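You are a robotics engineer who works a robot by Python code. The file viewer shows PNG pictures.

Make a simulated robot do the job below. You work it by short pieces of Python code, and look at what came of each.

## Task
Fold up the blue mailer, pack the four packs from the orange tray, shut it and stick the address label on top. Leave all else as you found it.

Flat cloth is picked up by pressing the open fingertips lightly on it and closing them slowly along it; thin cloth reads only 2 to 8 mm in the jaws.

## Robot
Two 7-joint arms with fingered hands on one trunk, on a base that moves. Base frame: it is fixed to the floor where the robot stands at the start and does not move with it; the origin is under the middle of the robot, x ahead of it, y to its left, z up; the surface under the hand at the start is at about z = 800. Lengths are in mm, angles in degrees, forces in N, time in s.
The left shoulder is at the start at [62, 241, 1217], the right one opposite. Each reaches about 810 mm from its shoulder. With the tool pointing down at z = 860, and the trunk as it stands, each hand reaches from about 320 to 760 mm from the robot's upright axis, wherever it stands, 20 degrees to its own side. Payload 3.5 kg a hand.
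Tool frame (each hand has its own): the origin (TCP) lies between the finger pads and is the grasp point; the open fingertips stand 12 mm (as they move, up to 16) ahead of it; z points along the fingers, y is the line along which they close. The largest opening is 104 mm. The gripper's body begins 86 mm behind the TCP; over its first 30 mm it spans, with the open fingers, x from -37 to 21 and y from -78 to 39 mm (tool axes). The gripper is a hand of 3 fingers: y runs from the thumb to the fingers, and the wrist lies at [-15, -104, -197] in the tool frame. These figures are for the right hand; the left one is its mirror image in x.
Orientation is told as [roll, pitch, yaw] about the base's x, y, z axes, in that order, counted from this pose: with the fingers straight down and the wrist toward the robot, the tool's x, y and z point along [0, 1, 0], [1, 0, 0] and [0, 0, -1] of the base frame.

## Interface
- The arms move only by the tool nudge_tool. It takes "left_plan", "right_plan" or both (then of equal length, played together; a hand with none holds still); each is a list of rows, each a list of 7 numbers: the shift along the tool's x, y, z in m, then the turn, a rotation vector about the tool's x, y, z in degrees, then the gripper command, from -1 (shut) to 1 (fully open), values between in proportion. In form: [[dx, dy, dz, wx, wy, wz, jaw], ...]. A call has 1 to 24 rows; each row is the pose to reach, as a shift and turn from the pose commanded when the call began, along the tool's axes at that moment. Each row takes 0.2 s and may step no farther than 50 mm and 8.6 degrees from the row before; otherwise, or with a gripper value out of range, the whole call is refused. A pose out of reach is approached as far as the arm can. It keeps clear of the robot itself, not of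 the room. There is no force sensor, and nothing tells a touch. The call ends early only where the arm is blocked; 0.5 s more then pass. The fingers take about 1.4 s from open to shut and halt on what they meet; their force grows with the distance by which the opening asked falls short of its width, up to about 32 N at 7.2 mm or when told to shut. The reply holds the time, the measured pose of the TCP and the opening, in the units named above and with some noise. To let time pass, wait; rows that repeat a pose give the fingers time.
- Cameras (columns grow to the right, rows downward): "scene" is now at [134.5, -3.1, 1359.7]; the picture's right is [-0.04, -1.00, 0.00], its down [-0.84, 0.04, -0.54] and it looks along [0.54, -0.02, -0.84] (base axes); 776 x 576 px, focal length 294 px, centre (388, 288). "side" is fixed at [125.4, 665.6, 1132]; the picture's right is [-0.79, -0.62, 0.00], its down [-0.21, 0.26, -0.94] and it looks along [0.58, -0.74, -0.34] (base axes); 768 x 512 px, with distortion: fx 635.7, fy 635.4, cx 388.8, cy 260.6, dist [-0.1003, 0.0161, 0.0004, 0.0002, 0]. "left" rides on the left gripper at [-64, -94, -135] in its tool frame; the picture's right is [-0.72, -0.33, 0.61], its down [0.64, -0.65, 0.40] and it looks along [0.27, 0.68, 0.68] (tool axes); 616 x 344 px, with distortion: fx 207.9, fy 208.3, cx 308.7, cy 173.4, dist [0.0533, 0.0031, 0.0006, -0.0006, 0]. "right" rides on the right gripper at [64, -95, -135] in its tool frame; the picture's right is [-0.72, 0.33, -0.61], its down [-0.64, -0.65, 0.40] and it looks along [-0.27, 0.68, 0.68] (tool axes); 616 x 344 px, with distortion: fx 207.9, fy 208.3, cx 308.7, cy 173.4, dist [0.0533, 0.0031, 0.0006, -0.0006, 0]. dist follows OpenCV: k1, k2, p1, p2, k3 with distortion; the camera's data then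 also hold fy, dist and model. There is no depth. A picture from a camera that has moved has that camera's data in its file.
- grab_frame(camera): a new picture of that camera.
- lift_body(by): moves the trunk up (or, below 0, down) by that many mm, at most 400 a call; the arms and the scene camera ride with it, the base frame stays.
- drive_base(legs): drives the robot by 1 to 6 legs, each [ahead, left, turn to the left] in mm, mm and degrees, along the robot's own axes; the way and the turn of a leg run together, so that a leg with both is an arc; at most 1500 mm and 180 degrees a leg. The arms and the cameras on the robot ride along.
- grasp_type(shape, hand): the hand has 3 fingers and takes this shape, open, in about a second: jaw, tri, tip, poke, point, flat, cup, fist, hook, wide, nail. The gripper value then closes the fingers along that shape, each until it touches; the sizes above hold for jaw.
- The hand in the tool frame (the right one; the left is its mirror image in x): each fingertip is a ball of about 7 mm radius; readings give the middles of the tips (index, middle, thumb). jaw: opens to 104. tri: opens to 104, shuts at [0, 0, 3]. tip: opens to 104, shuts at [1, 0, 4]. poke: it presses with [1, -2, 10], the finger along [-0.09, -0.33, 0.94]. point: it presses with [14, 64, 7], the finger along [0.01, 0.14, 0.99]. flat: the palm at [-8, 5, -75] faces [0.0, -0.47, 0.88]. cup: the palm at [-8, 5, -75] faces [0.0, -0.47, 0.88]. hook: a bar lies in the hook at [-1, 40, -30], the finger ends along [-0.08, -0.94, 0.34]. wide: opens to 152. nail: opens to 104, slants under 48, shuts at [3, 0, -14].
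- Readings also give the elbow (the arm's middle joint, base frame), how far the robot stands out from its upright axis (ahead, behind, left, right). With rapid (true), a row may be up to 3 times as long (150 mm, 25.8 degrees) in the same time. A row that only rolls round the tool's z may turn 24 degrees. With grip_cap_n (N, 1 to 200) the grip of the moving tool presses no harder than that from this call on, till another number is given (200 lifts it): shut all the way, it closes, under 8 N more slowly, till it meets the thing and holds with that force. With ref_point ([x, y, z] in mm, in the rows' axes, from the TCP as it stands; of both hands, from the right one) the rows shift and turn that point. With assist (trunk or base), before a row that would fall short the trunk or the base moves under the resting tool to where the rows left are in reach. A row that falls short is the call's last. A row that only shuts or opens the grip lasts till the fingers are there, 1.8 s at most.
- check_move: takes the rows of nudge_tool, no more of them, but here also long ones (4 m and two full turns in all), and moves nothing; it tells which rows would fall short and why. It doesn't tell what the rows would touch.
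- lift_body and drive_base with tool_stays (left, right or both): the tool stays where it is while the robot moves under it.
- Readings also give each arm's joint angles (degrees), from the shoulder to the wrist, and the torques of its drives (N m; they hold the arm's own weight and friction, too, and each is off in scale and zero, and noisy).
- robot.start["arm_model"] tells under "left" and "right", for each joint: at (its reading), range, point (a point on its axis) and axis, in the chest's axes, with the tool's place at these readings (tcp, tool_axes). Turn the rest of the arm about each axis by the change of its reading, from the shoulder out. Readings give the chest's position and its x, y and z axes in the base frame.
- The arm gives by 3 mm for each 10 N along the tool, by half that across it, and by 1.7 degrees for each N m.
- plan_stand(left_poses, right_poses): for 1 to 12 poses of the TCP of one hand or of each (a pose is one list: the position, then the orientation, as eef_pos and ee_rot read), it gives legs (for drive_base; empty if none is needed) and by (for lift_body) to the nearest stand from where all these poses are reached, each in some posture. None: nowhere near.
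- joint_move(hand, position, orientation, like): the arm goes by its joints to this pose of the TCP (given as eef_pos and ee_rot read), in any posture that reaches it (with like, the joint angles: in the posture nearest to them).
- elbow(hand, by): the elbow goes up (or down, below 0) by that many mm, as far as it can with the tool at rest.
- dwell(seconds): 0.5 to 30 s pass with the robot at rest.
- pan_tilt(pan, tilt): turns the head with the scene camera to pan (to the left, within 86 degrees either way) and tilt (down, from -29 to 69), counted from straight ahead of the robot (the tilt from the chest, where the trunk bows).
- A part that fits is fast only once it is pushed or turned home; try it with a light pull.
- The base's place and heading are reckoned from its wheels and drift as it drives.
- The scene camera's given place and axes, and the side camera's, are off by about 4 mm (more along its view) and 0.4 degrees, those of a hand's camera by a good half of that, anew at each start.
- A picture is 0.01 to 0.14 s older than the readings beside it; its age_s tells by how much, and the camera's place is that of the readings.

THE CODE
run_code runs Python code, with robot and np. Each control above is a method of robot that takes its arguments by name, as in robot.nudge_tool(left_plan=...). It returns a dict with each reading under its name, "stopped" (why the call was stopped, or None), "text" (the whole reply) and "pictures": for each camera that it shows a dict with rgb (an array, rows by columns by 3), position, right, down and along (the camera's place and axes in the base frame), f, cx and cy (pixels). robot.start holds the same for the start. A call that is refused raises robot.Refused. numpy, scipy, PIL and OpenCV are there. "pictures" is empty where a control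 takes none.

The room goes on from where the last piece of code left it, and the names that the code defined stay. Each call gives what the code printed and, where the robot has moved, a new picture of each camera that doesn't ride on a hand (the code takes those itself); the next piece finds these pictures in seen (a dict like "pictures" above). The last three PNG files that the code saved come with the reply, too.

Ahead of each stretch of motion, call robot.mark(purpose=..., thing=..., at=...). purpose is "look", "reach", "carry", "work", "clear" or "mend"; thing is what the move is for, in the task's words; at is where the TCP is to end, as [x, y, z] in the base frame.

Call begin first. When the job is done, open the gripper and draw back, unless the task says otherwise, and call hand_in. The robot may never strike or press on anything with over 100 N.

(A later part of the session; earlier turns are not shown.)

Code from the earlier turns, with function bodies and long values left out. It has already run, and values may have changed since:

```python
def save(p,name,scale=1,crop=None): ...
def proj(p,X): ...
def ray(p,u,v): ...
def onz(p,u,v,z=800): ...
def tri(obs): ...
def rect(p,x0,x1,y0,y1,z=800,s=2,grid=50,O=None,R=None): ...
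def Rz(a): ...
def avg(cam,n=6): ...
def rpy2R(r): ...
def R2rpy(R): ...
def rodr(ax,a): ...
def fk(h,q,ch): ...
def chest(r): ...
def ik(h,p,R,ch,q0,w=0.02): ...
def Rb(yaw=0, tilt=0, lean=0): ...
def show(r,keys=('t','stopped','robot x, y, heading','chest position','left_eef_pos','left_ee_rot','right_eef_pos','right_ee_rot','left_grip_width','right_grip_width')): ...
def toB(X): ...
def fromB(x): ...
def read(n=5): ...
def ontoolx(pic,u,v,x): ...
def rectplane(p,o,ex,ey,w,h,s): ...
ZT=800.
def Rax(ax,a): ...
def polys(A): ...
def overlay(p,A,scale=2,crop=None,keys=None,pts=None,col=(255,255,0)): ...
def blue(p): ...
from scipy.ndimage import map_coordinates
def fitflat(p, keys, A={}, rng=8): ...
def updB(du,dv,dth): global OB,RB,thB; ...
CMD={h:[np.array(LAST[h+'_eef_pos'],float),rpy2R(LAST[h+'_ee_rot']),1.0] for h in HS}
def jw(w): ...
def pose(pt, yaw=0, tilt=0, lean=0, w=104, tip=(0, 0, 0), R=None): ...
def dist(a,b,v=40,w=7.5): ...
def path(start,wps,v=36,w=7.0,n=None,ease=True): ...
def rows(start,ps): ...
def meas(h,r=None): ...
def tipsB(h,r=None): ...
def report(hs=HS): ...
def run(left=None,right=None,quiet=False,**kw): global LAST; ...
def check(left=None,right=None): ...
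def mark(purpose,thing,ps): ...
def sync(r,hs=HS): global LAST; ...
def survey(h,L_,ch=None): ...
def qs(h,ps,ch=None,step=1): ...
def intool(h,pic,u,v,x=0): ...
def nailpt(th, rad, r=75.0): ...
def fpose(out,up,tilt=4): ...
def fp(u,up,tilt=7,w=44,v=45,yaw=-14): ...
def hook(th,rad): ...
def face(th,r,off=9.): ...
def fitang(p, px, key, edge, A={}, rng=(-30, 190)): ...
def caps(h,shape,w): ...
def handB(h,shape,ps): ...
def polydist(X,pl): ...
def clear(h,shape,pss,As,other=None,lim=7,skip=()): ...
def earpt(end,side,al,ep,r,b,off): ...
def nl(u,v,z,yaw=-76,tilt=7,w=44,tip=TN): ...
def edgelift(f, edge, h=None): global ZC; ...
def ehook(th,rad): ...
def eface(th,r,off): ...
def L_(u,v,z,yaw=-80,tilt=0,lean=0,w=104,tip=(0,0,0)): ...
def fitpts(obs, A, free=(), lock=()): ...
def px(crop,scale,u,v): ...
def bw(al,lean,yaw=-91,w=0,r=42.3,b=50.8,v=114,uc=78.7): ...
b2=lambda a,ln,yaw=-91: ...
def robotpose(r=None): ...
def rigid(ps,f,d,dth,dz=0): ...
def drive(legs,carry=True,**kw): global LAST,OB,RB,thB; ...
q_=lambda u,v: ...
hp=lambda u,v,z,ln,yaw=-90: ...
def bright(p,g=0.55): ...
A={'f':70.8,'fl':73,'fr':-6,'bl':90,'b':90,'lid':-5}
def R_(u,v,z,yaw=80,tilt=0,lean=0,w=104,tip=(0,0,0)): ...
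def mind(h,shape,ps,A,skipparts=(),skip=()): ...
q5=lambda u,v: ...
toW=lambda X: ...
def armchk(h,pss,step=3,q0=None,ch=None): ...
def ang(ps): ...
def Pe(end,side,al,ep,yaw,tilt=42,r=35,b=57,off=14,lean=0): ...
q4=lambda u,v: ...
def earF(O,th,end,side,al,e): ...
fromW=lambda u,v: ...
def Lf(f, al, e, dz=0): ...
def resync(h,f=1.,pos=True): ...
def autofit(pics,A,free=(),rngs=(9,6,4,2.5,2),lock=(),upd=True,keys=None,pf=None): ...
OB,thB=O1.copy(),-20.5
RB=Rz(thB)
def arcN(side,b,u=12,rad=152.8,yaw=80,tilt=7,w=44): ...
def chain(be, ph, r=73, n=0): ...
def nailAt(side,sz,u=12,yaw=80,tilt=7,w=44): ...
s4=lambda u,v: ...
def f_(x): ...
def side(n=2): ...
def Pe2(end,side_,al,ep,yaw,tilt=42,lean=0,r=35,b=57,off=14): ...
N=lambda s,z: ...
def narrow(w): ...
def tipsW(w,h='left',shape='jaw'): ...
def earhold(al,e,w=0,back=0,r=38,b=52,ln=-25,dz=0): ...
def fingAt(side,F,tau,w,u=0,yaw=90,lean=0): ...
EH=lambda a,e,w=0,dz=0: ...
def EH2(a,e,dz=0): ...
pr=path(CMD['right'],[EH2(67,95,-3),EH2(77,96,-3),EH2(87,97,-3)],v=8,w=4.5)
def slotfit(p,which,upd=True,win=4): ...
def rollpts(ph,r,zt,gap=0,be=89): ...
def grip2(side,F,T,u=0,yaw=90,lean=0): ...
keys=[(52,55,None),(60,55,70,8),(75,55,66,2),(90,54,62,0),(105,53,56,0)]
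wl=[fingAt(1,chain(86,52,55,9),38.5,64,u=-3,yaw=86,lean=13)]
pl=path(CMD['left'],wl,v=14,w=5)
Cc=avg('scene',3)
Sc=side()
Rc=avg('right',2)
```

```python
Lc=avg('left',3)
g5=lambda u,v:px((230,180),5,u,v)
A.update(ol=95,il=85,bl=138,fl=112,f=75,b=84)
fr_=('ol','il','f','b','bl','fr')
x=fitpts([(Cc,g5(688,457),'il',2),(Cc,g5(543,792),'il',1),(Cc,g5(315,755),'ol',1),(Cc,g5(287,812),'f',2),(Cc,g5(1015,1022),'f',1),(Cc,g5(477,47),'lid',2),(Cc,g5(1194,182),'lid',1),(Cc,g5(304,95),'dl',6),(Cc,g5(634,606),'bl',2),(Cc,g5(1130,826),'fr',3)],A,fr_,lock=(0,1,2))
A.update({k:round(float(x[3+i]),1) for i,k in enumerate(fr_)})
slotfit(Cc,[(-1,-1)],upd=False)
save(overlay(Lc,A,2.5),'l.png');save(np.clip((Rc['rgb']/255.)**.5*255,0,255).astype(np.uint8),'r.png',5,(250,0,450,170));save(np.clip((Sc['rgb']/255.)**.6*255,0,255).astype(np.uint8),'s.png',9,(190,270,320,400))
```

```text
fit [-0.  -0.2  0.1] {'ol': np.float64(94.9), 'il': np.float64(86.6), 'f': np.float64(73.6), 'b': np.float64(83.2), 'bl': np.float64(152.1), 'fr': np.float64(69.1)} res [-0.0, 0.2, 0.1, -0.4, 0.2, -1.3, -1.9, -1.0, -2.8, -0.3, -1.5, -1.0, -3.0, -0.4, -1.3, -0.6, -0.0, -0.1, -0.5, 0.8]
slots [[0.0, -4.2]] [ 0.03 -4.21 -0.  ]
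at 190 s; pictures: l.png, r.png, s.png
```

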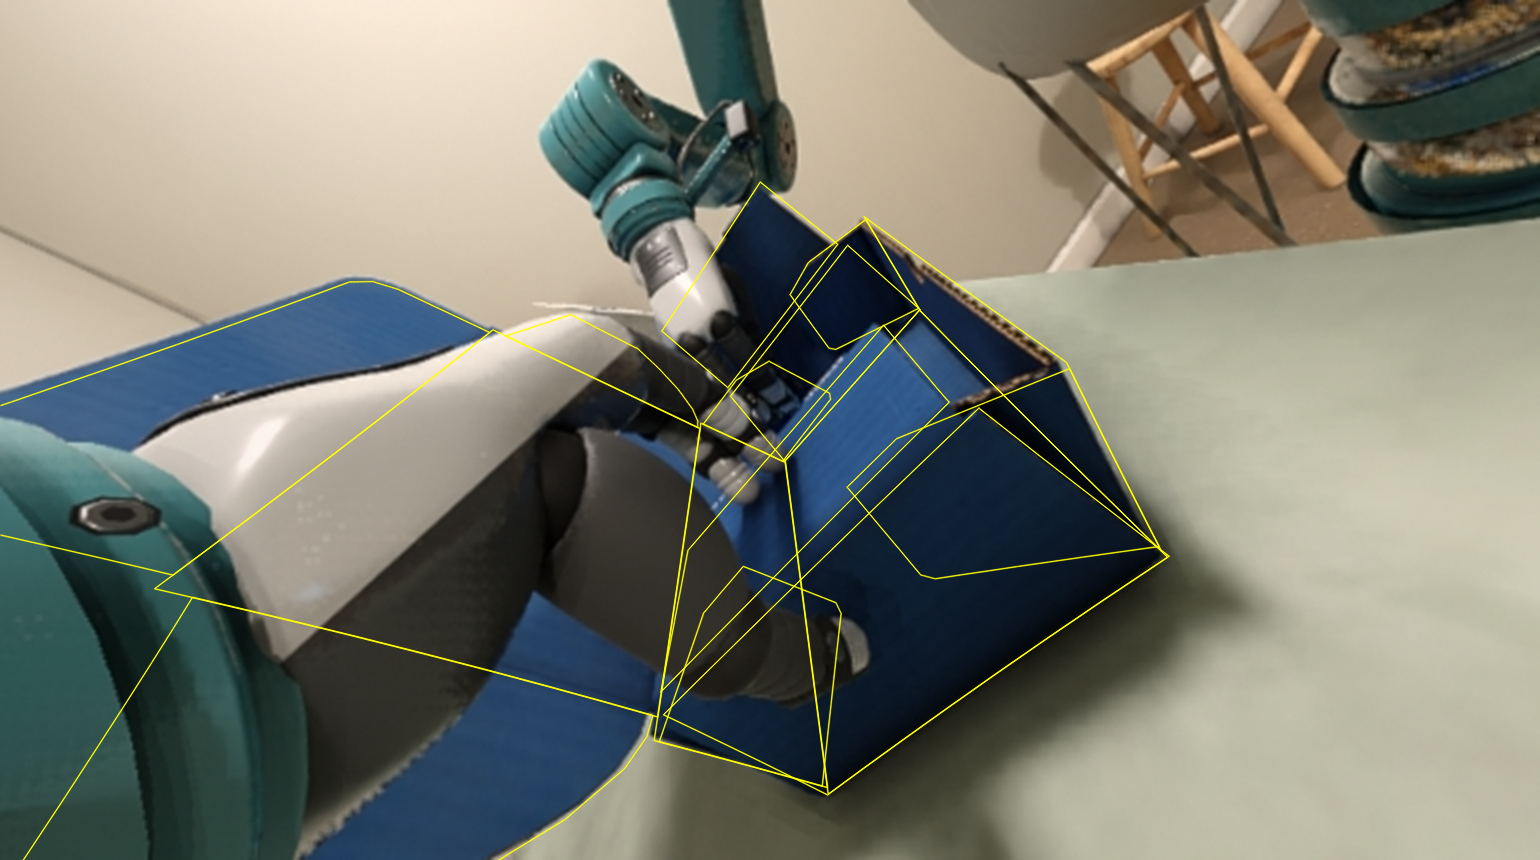

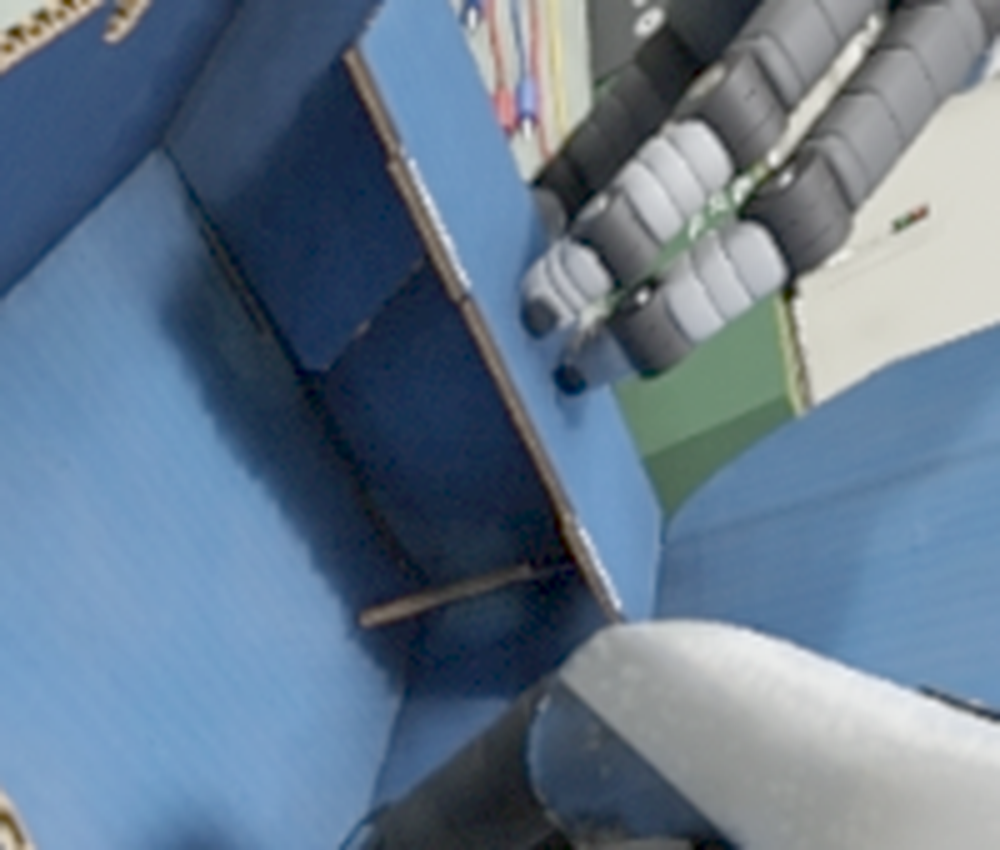

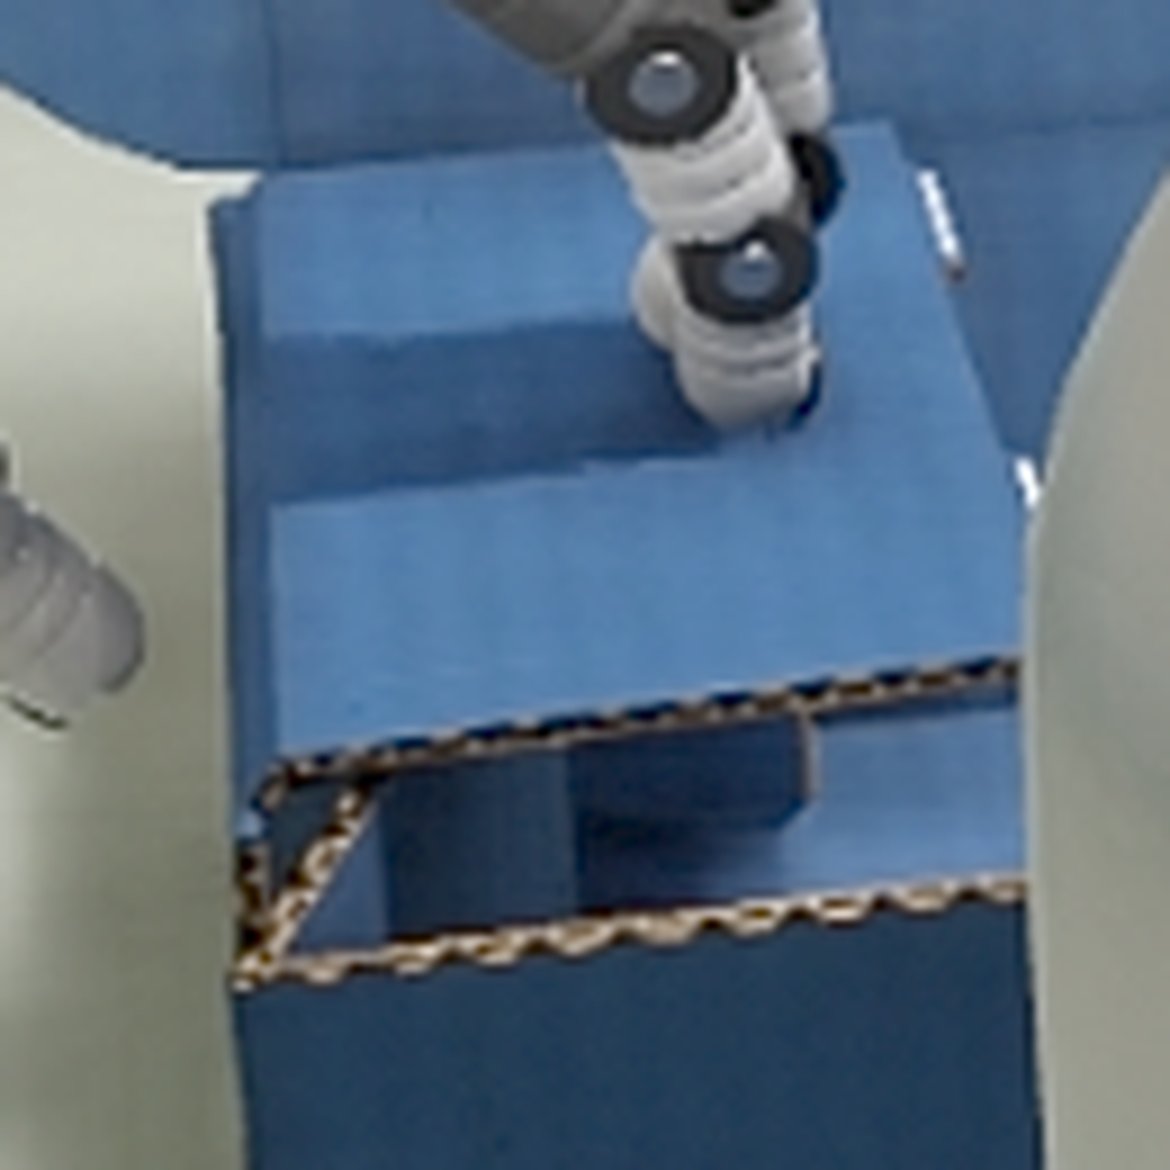

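```python
updB(0,-2.7,0)
def rollpose(be,ph,r_,zt,gap,side=1,u=-3,yaw=87,ln=10):
    F,T=rollpts(ph,r_,zt,gap,be);return grip2(side,F,T,u,yaw,ln)[0]
wl=[rollpose(91,84,48.5,61,2),rollpose(86,74,50,64,2),rollpose(83,62,51,68,6,ln=11)]
pl=path(CMD['left'],wl,v=10,w=4)
pr=[CMD['right']]*(len(pl)-2)+path(CMD['right'],[EH2(90,97,-3)],n=3)
mark('mend','blue mailer: left inner wall',pl)
r=run(left=pl,right=pr)
Cc=avg('scene',3);Sc=side();Rc=avg('right',3)
A.update(ol=84,il=60,bl=90,fl=90,b=89)
save(overlay(Cc,A,5,(230,180,500,420)),'c.png');save(np.clip((Rc['rgb']/255.)**.5*255,0,255).astype(np.uint8),'r.png',5,(250,0,450,170));save(Sc,'s.png',4,(60,180,330,480))
slotfit(Cc,[(1,1),(-1,1),(-1,-1)],upd=False)
```

```text
B [524.  248.3   0. ] -37.09
["left joints allow a turn about the tool's z of: [100.0, -70.0]", "right joints allow a turn about the tool's z of: [100.0, -240.0]"]
t 192.7
left tcp [  0.5 119.2  96.9] err [0.4 0.4 0.3] rot [ 0.1 -0.3  0.3] w 60.0 tips [[-8.9, 89.7, 119.3], [8.9, 91.5, 121.3], [4.3, 144.0, 68.1]] q [47.0, 43.0, -44.0, 80.0, 137.0, -79.0, -102.0]
right tcp [  24.4 -110.3   37. ] err [0.6 2.1 1.1] rot [0.4 0.1 0.3] w 1.9 tips [[21.1, -104.9, 33.3], [35.5, -107.8, 37.5], [23.6, -117.9, 35.6]] q [33.0, 37.0, -49.0, 133.0, 29.0, -75.0, -7.0]
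slots [[2.5, 2.1], [-0.3, -1.2], [0.1, -2.1]] [ 0.81 -0.36  0.06]
at 193 s; pictures: scene, side, c.png, r.png, s.png
```

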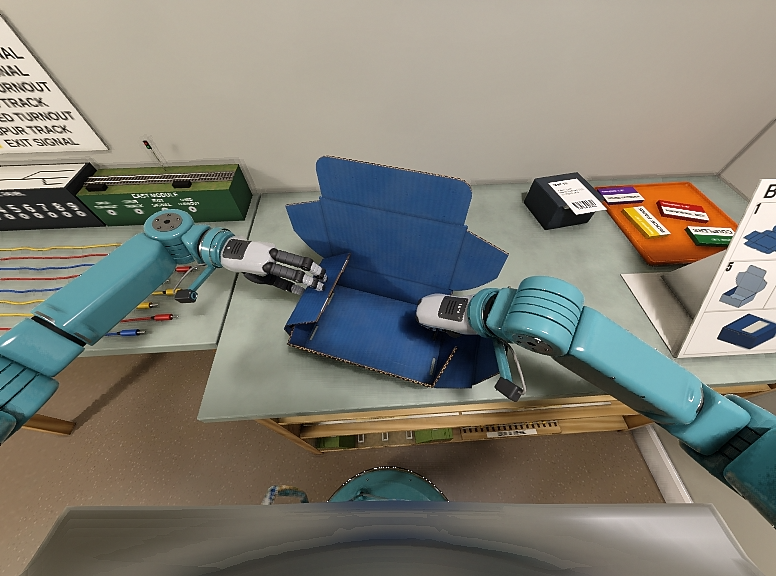

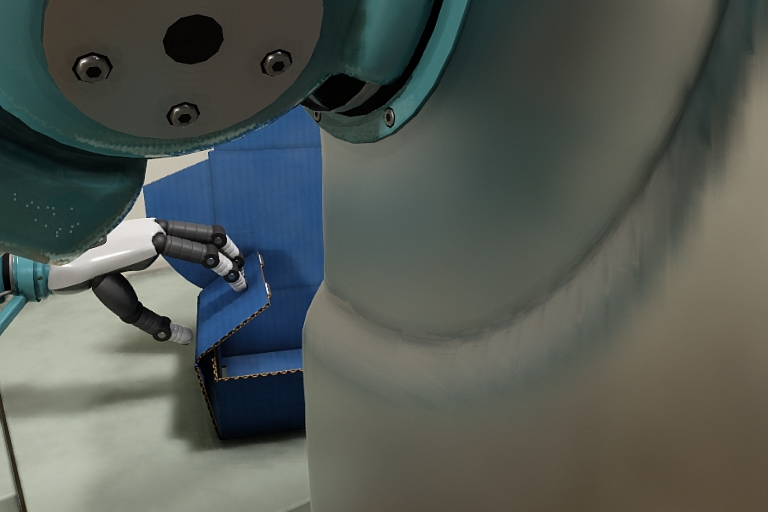

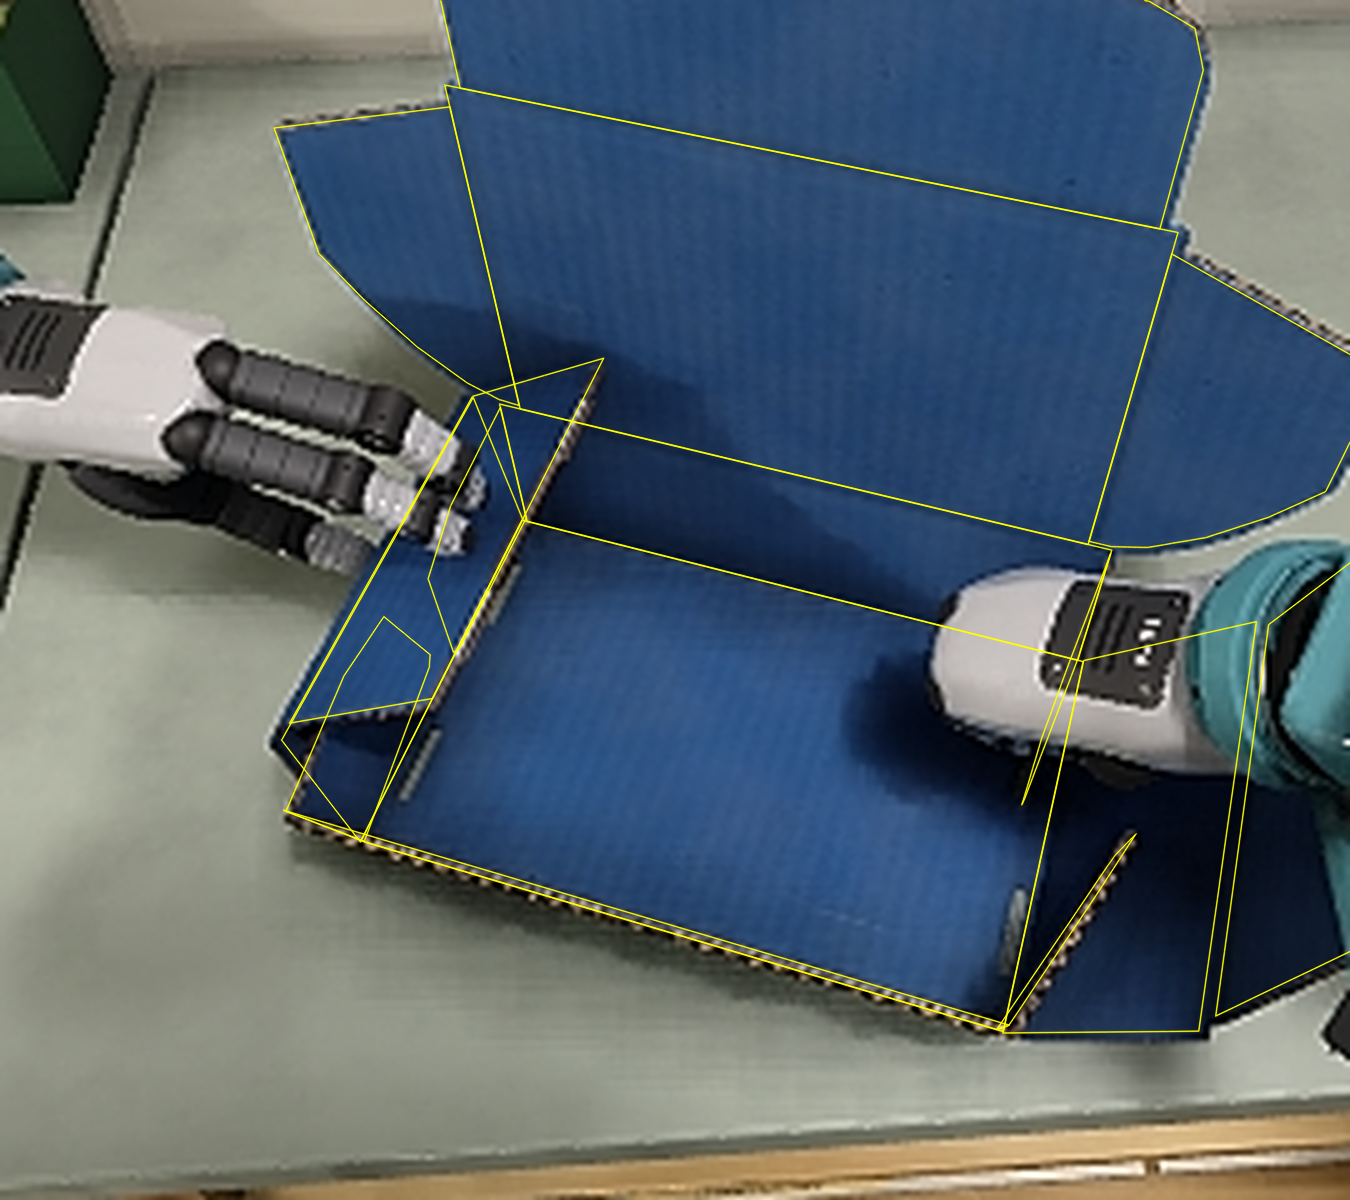

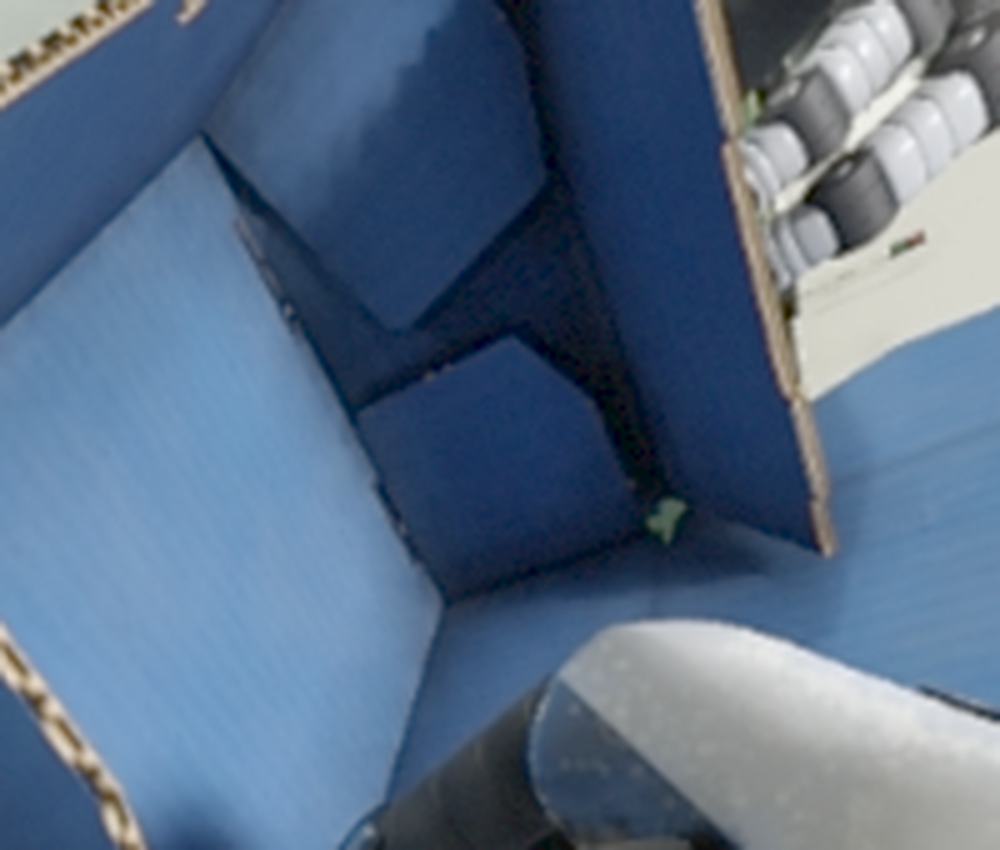

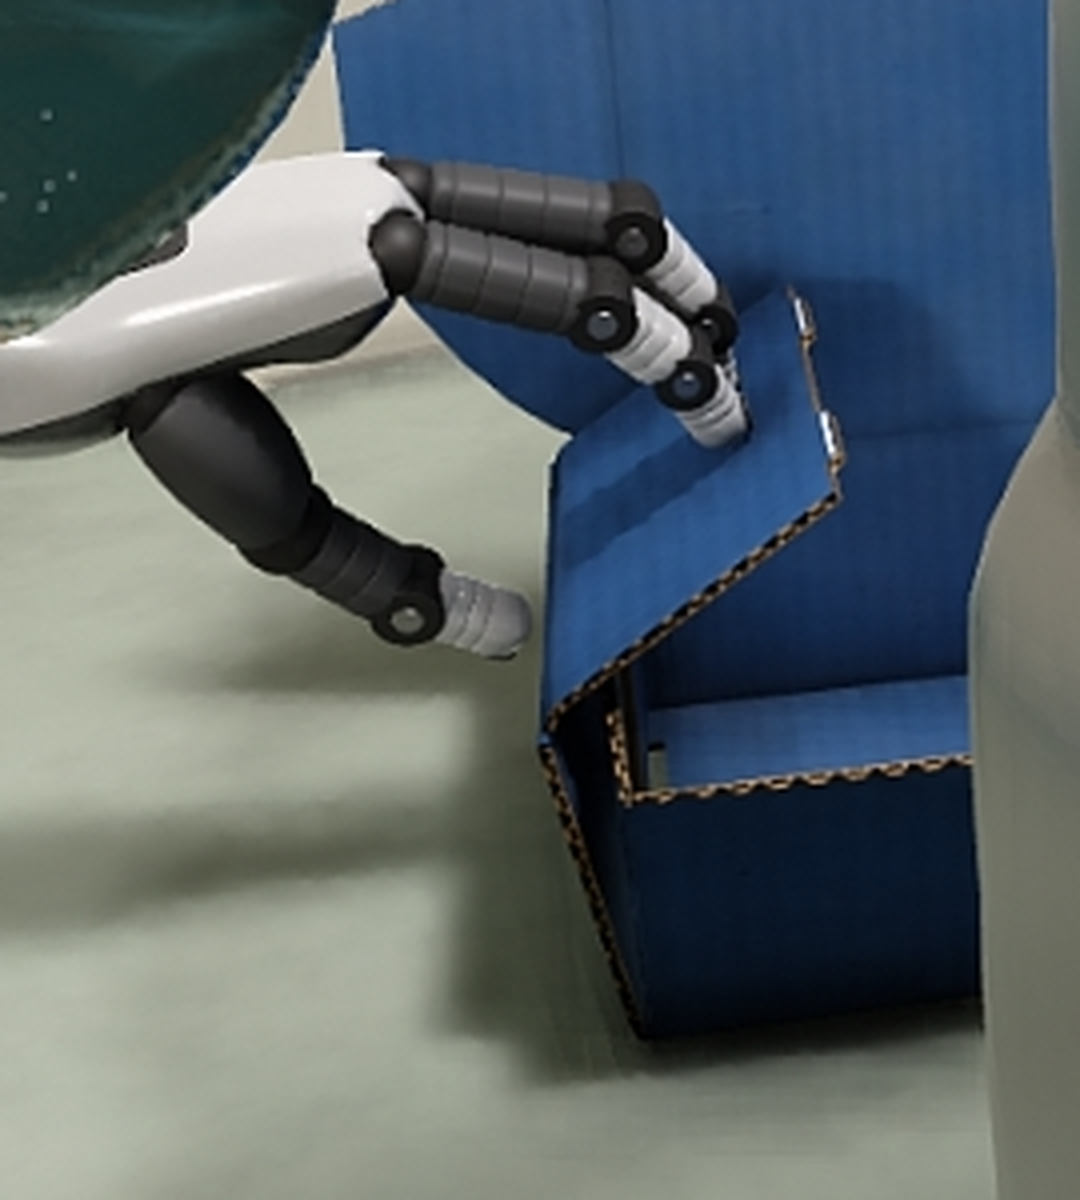

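```python
updB(0,-1,0)
wl=[rollpose(83,72,54,67,2,ln=11),rollpose(85,84,52.3,64,0),rollpose(85,98,50.5,59,0),rollpose(85,112,49,54,0,ln=9),rollpose(85.5,126,47.5,49,0,ln=8)]
pl=path(CMD['left'],wl,v=11,w=5)
mark('work','blue mailer: left inner wall',pl)
r=run(left=pl)
Cc=avg('scene',3);Sc=side();Rc=avg('right',3)
A.update(ol=85.5,il=126)
save(overlay(Cc,A,5,(230,180,500,420)),'c.png');save(np.clip((Rc['rgb']/255.)**.5*255,0,255).astype(np.uint8),'r.png',5,(250,0,450,170));save(Sc,'s.png',4,(60,180,330,480))
```

```text
B [523.4 247.6   0. ] -37.09
["left joints allow a turn about the tool's z of: [140.0, -190.0]"]
t 194.6
left tcp [ -3.5 103.9  83.7] err [ 0.3 -0.9 24.2] rot [-3.7 -1.  -0.4] w 45.5 tips [[-7.9, 71.0, 90.5], [7.7, 75.5, 92.9], [-3.1, 125.9, 74.4]] q [57.0, 48.0, -56.0, 99.0, 114.0, -65.0, -77.0]
right tcp [  25.3 -110.8   35.6] err [ 1.5  0.6 -0.3] rot [ 0.4 -0.4  0.1] w 1.0 tips [[20.2, -105.7, 29.7], [35.0, -107.4, 36.4], [24.5, -118.5, 34.2]] q [33.0, 37.0, -49.0, 133.0, 29.0, -75.0, -7.0]
at 195 s; pictures: scene, side, c.png, r.png, s.png
```

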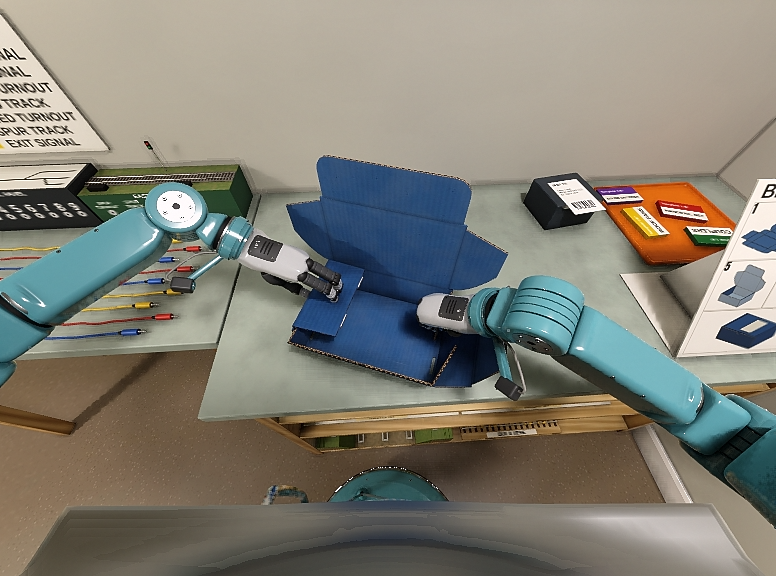

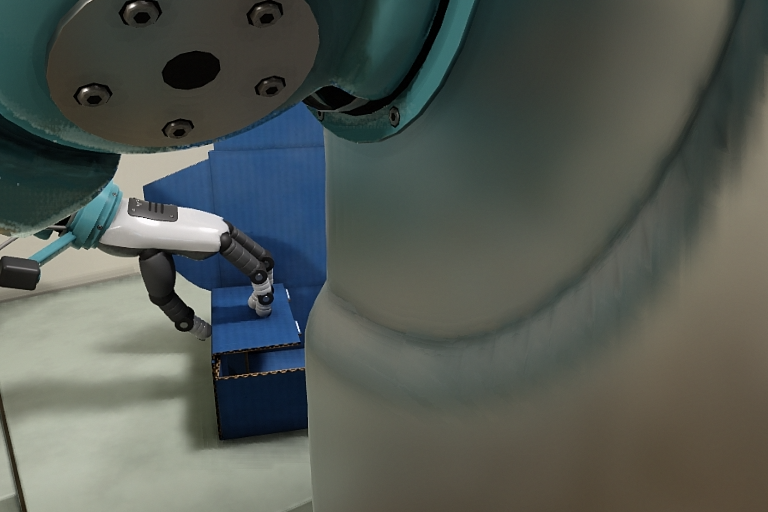

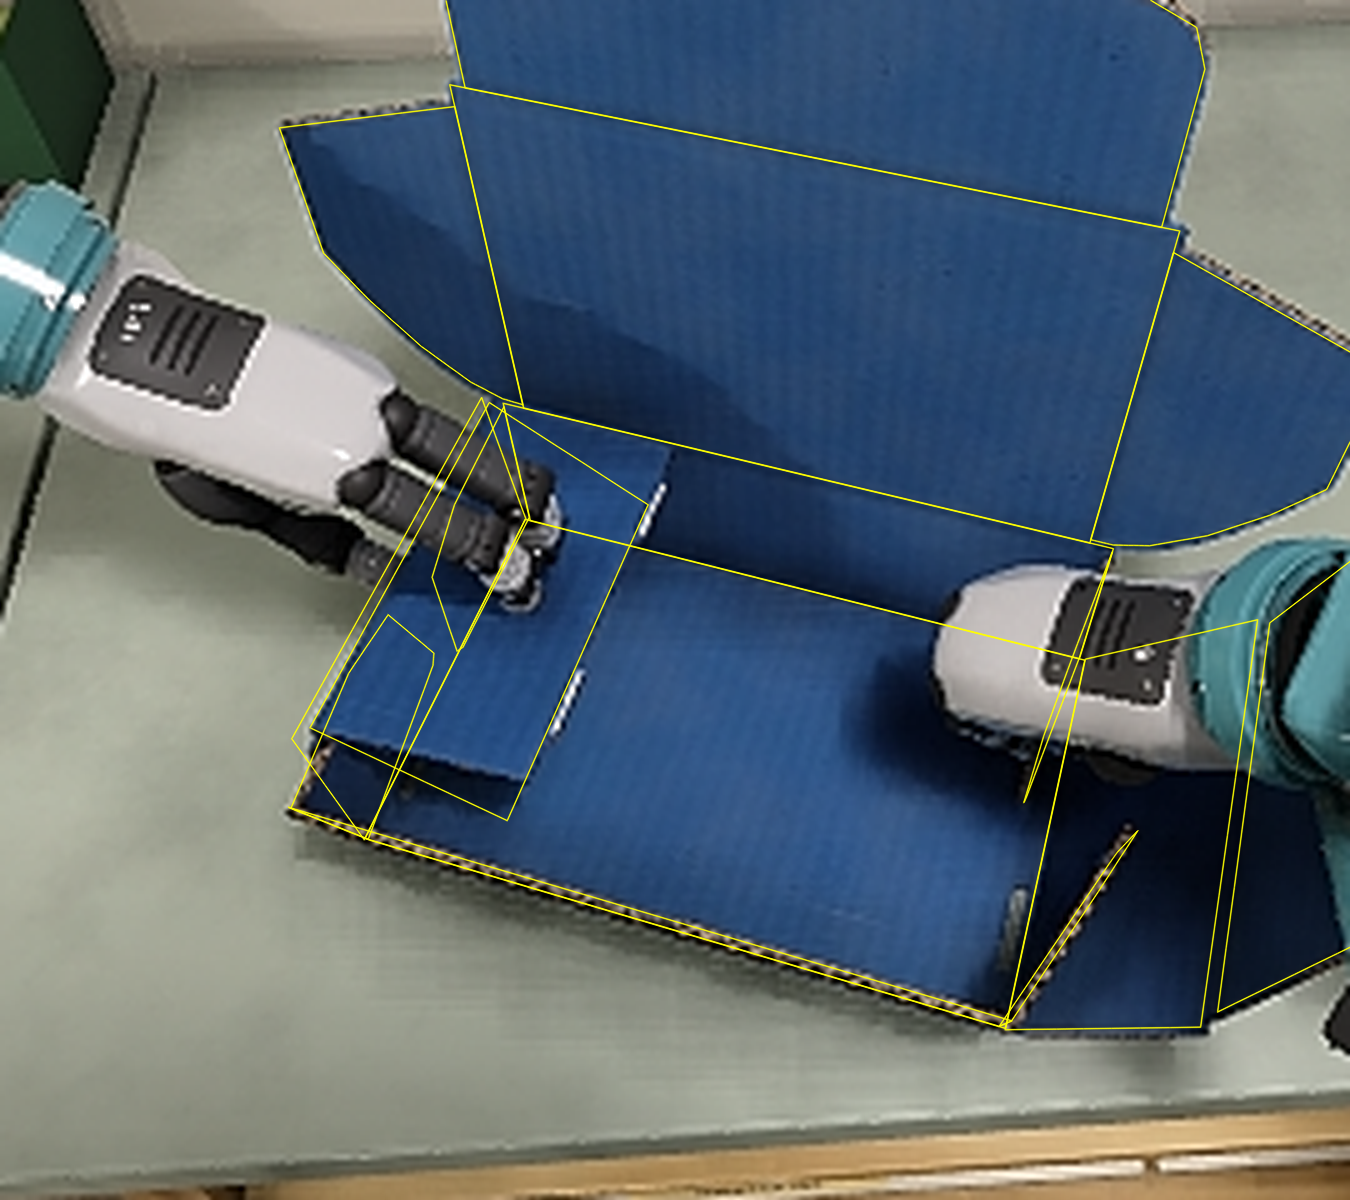

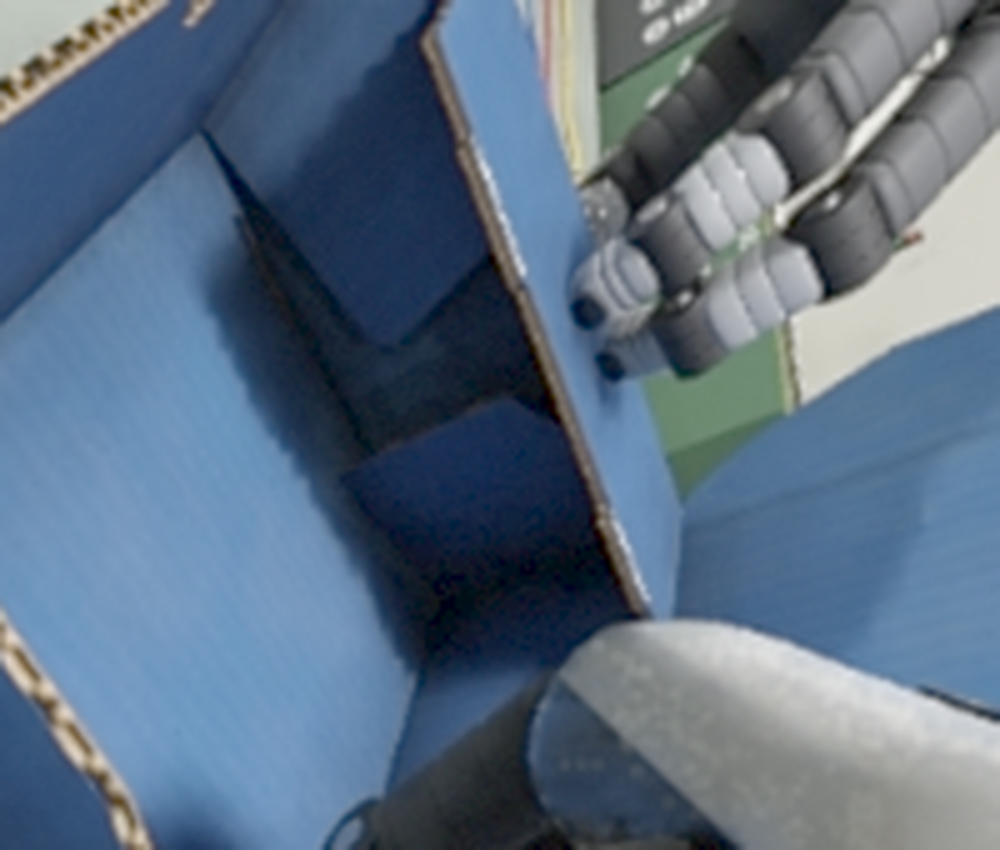

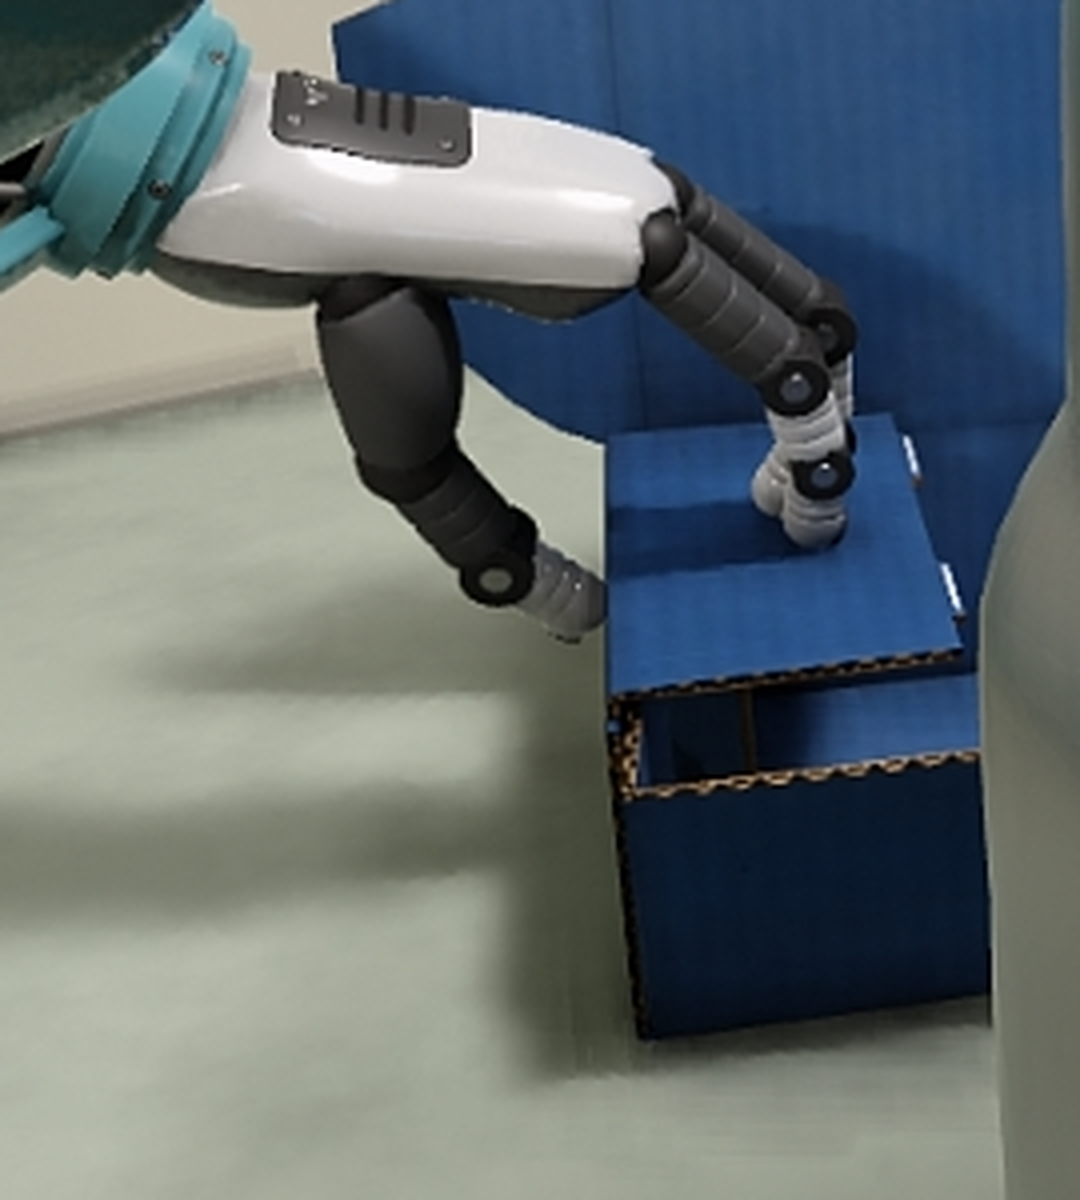

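```python
wl=[rollpose(85,98,50,59,0),rollpose(84,80,50,64,2),rollpose(83,74,50.5,66,4)]
pl=path(CMD['left'],wl,v=14,w=6)
mark('mend','blue mailer: left inner wall',pl)
r=run(left=pl)
Cc=avg('scene',3);Sc=side();Rc=avg('right',3)
A.update(ol=83,il=74)
save(overlay(Cc,A,5,(230,180,500,420)),'c.png');save(np.clip((Rc['rgb']/255.)**.5*255,0,255).astype(np.uint8),'r.png',5,(250,0,450,170));save(np.clip((Sc['rgb']/255.)**.7*255,0,255).astype(np.uint8),'s.png',7,(160,250,320,450))
```

```text
["left joints allow a turn about the tool's z of: [110.0, -60.0]"]
t 196.2
left tcp [ -0.4 115.2  92.4] err [0.7 1.3 1.2] rot [-0.1 -0.4 -0.2] w 59.0 tips [[-9.2, 84.7, 110.3], [7.8, 84.7, 114.3], [2.3, 141.0, 67.3]] q [50.0, 45.0, -48.0, 86.0, 134.0, -74.0, -98.0]
right tcp [  27.  -109.7   36. ] err [3.1 1.7 0.1] rot [ 0.2 -0.   0.3] w 1.9 tips [[23.2, -104.3, 31.4], [37.5, -106.7, 35.2], [26.2, -116.4, 34.7]] q [33.0, 37.0, -49.0, 133.0, 29.0, -75.0, -7.0]
at 196 s; pictures: scene, side, c.png, r.png, s.png
```

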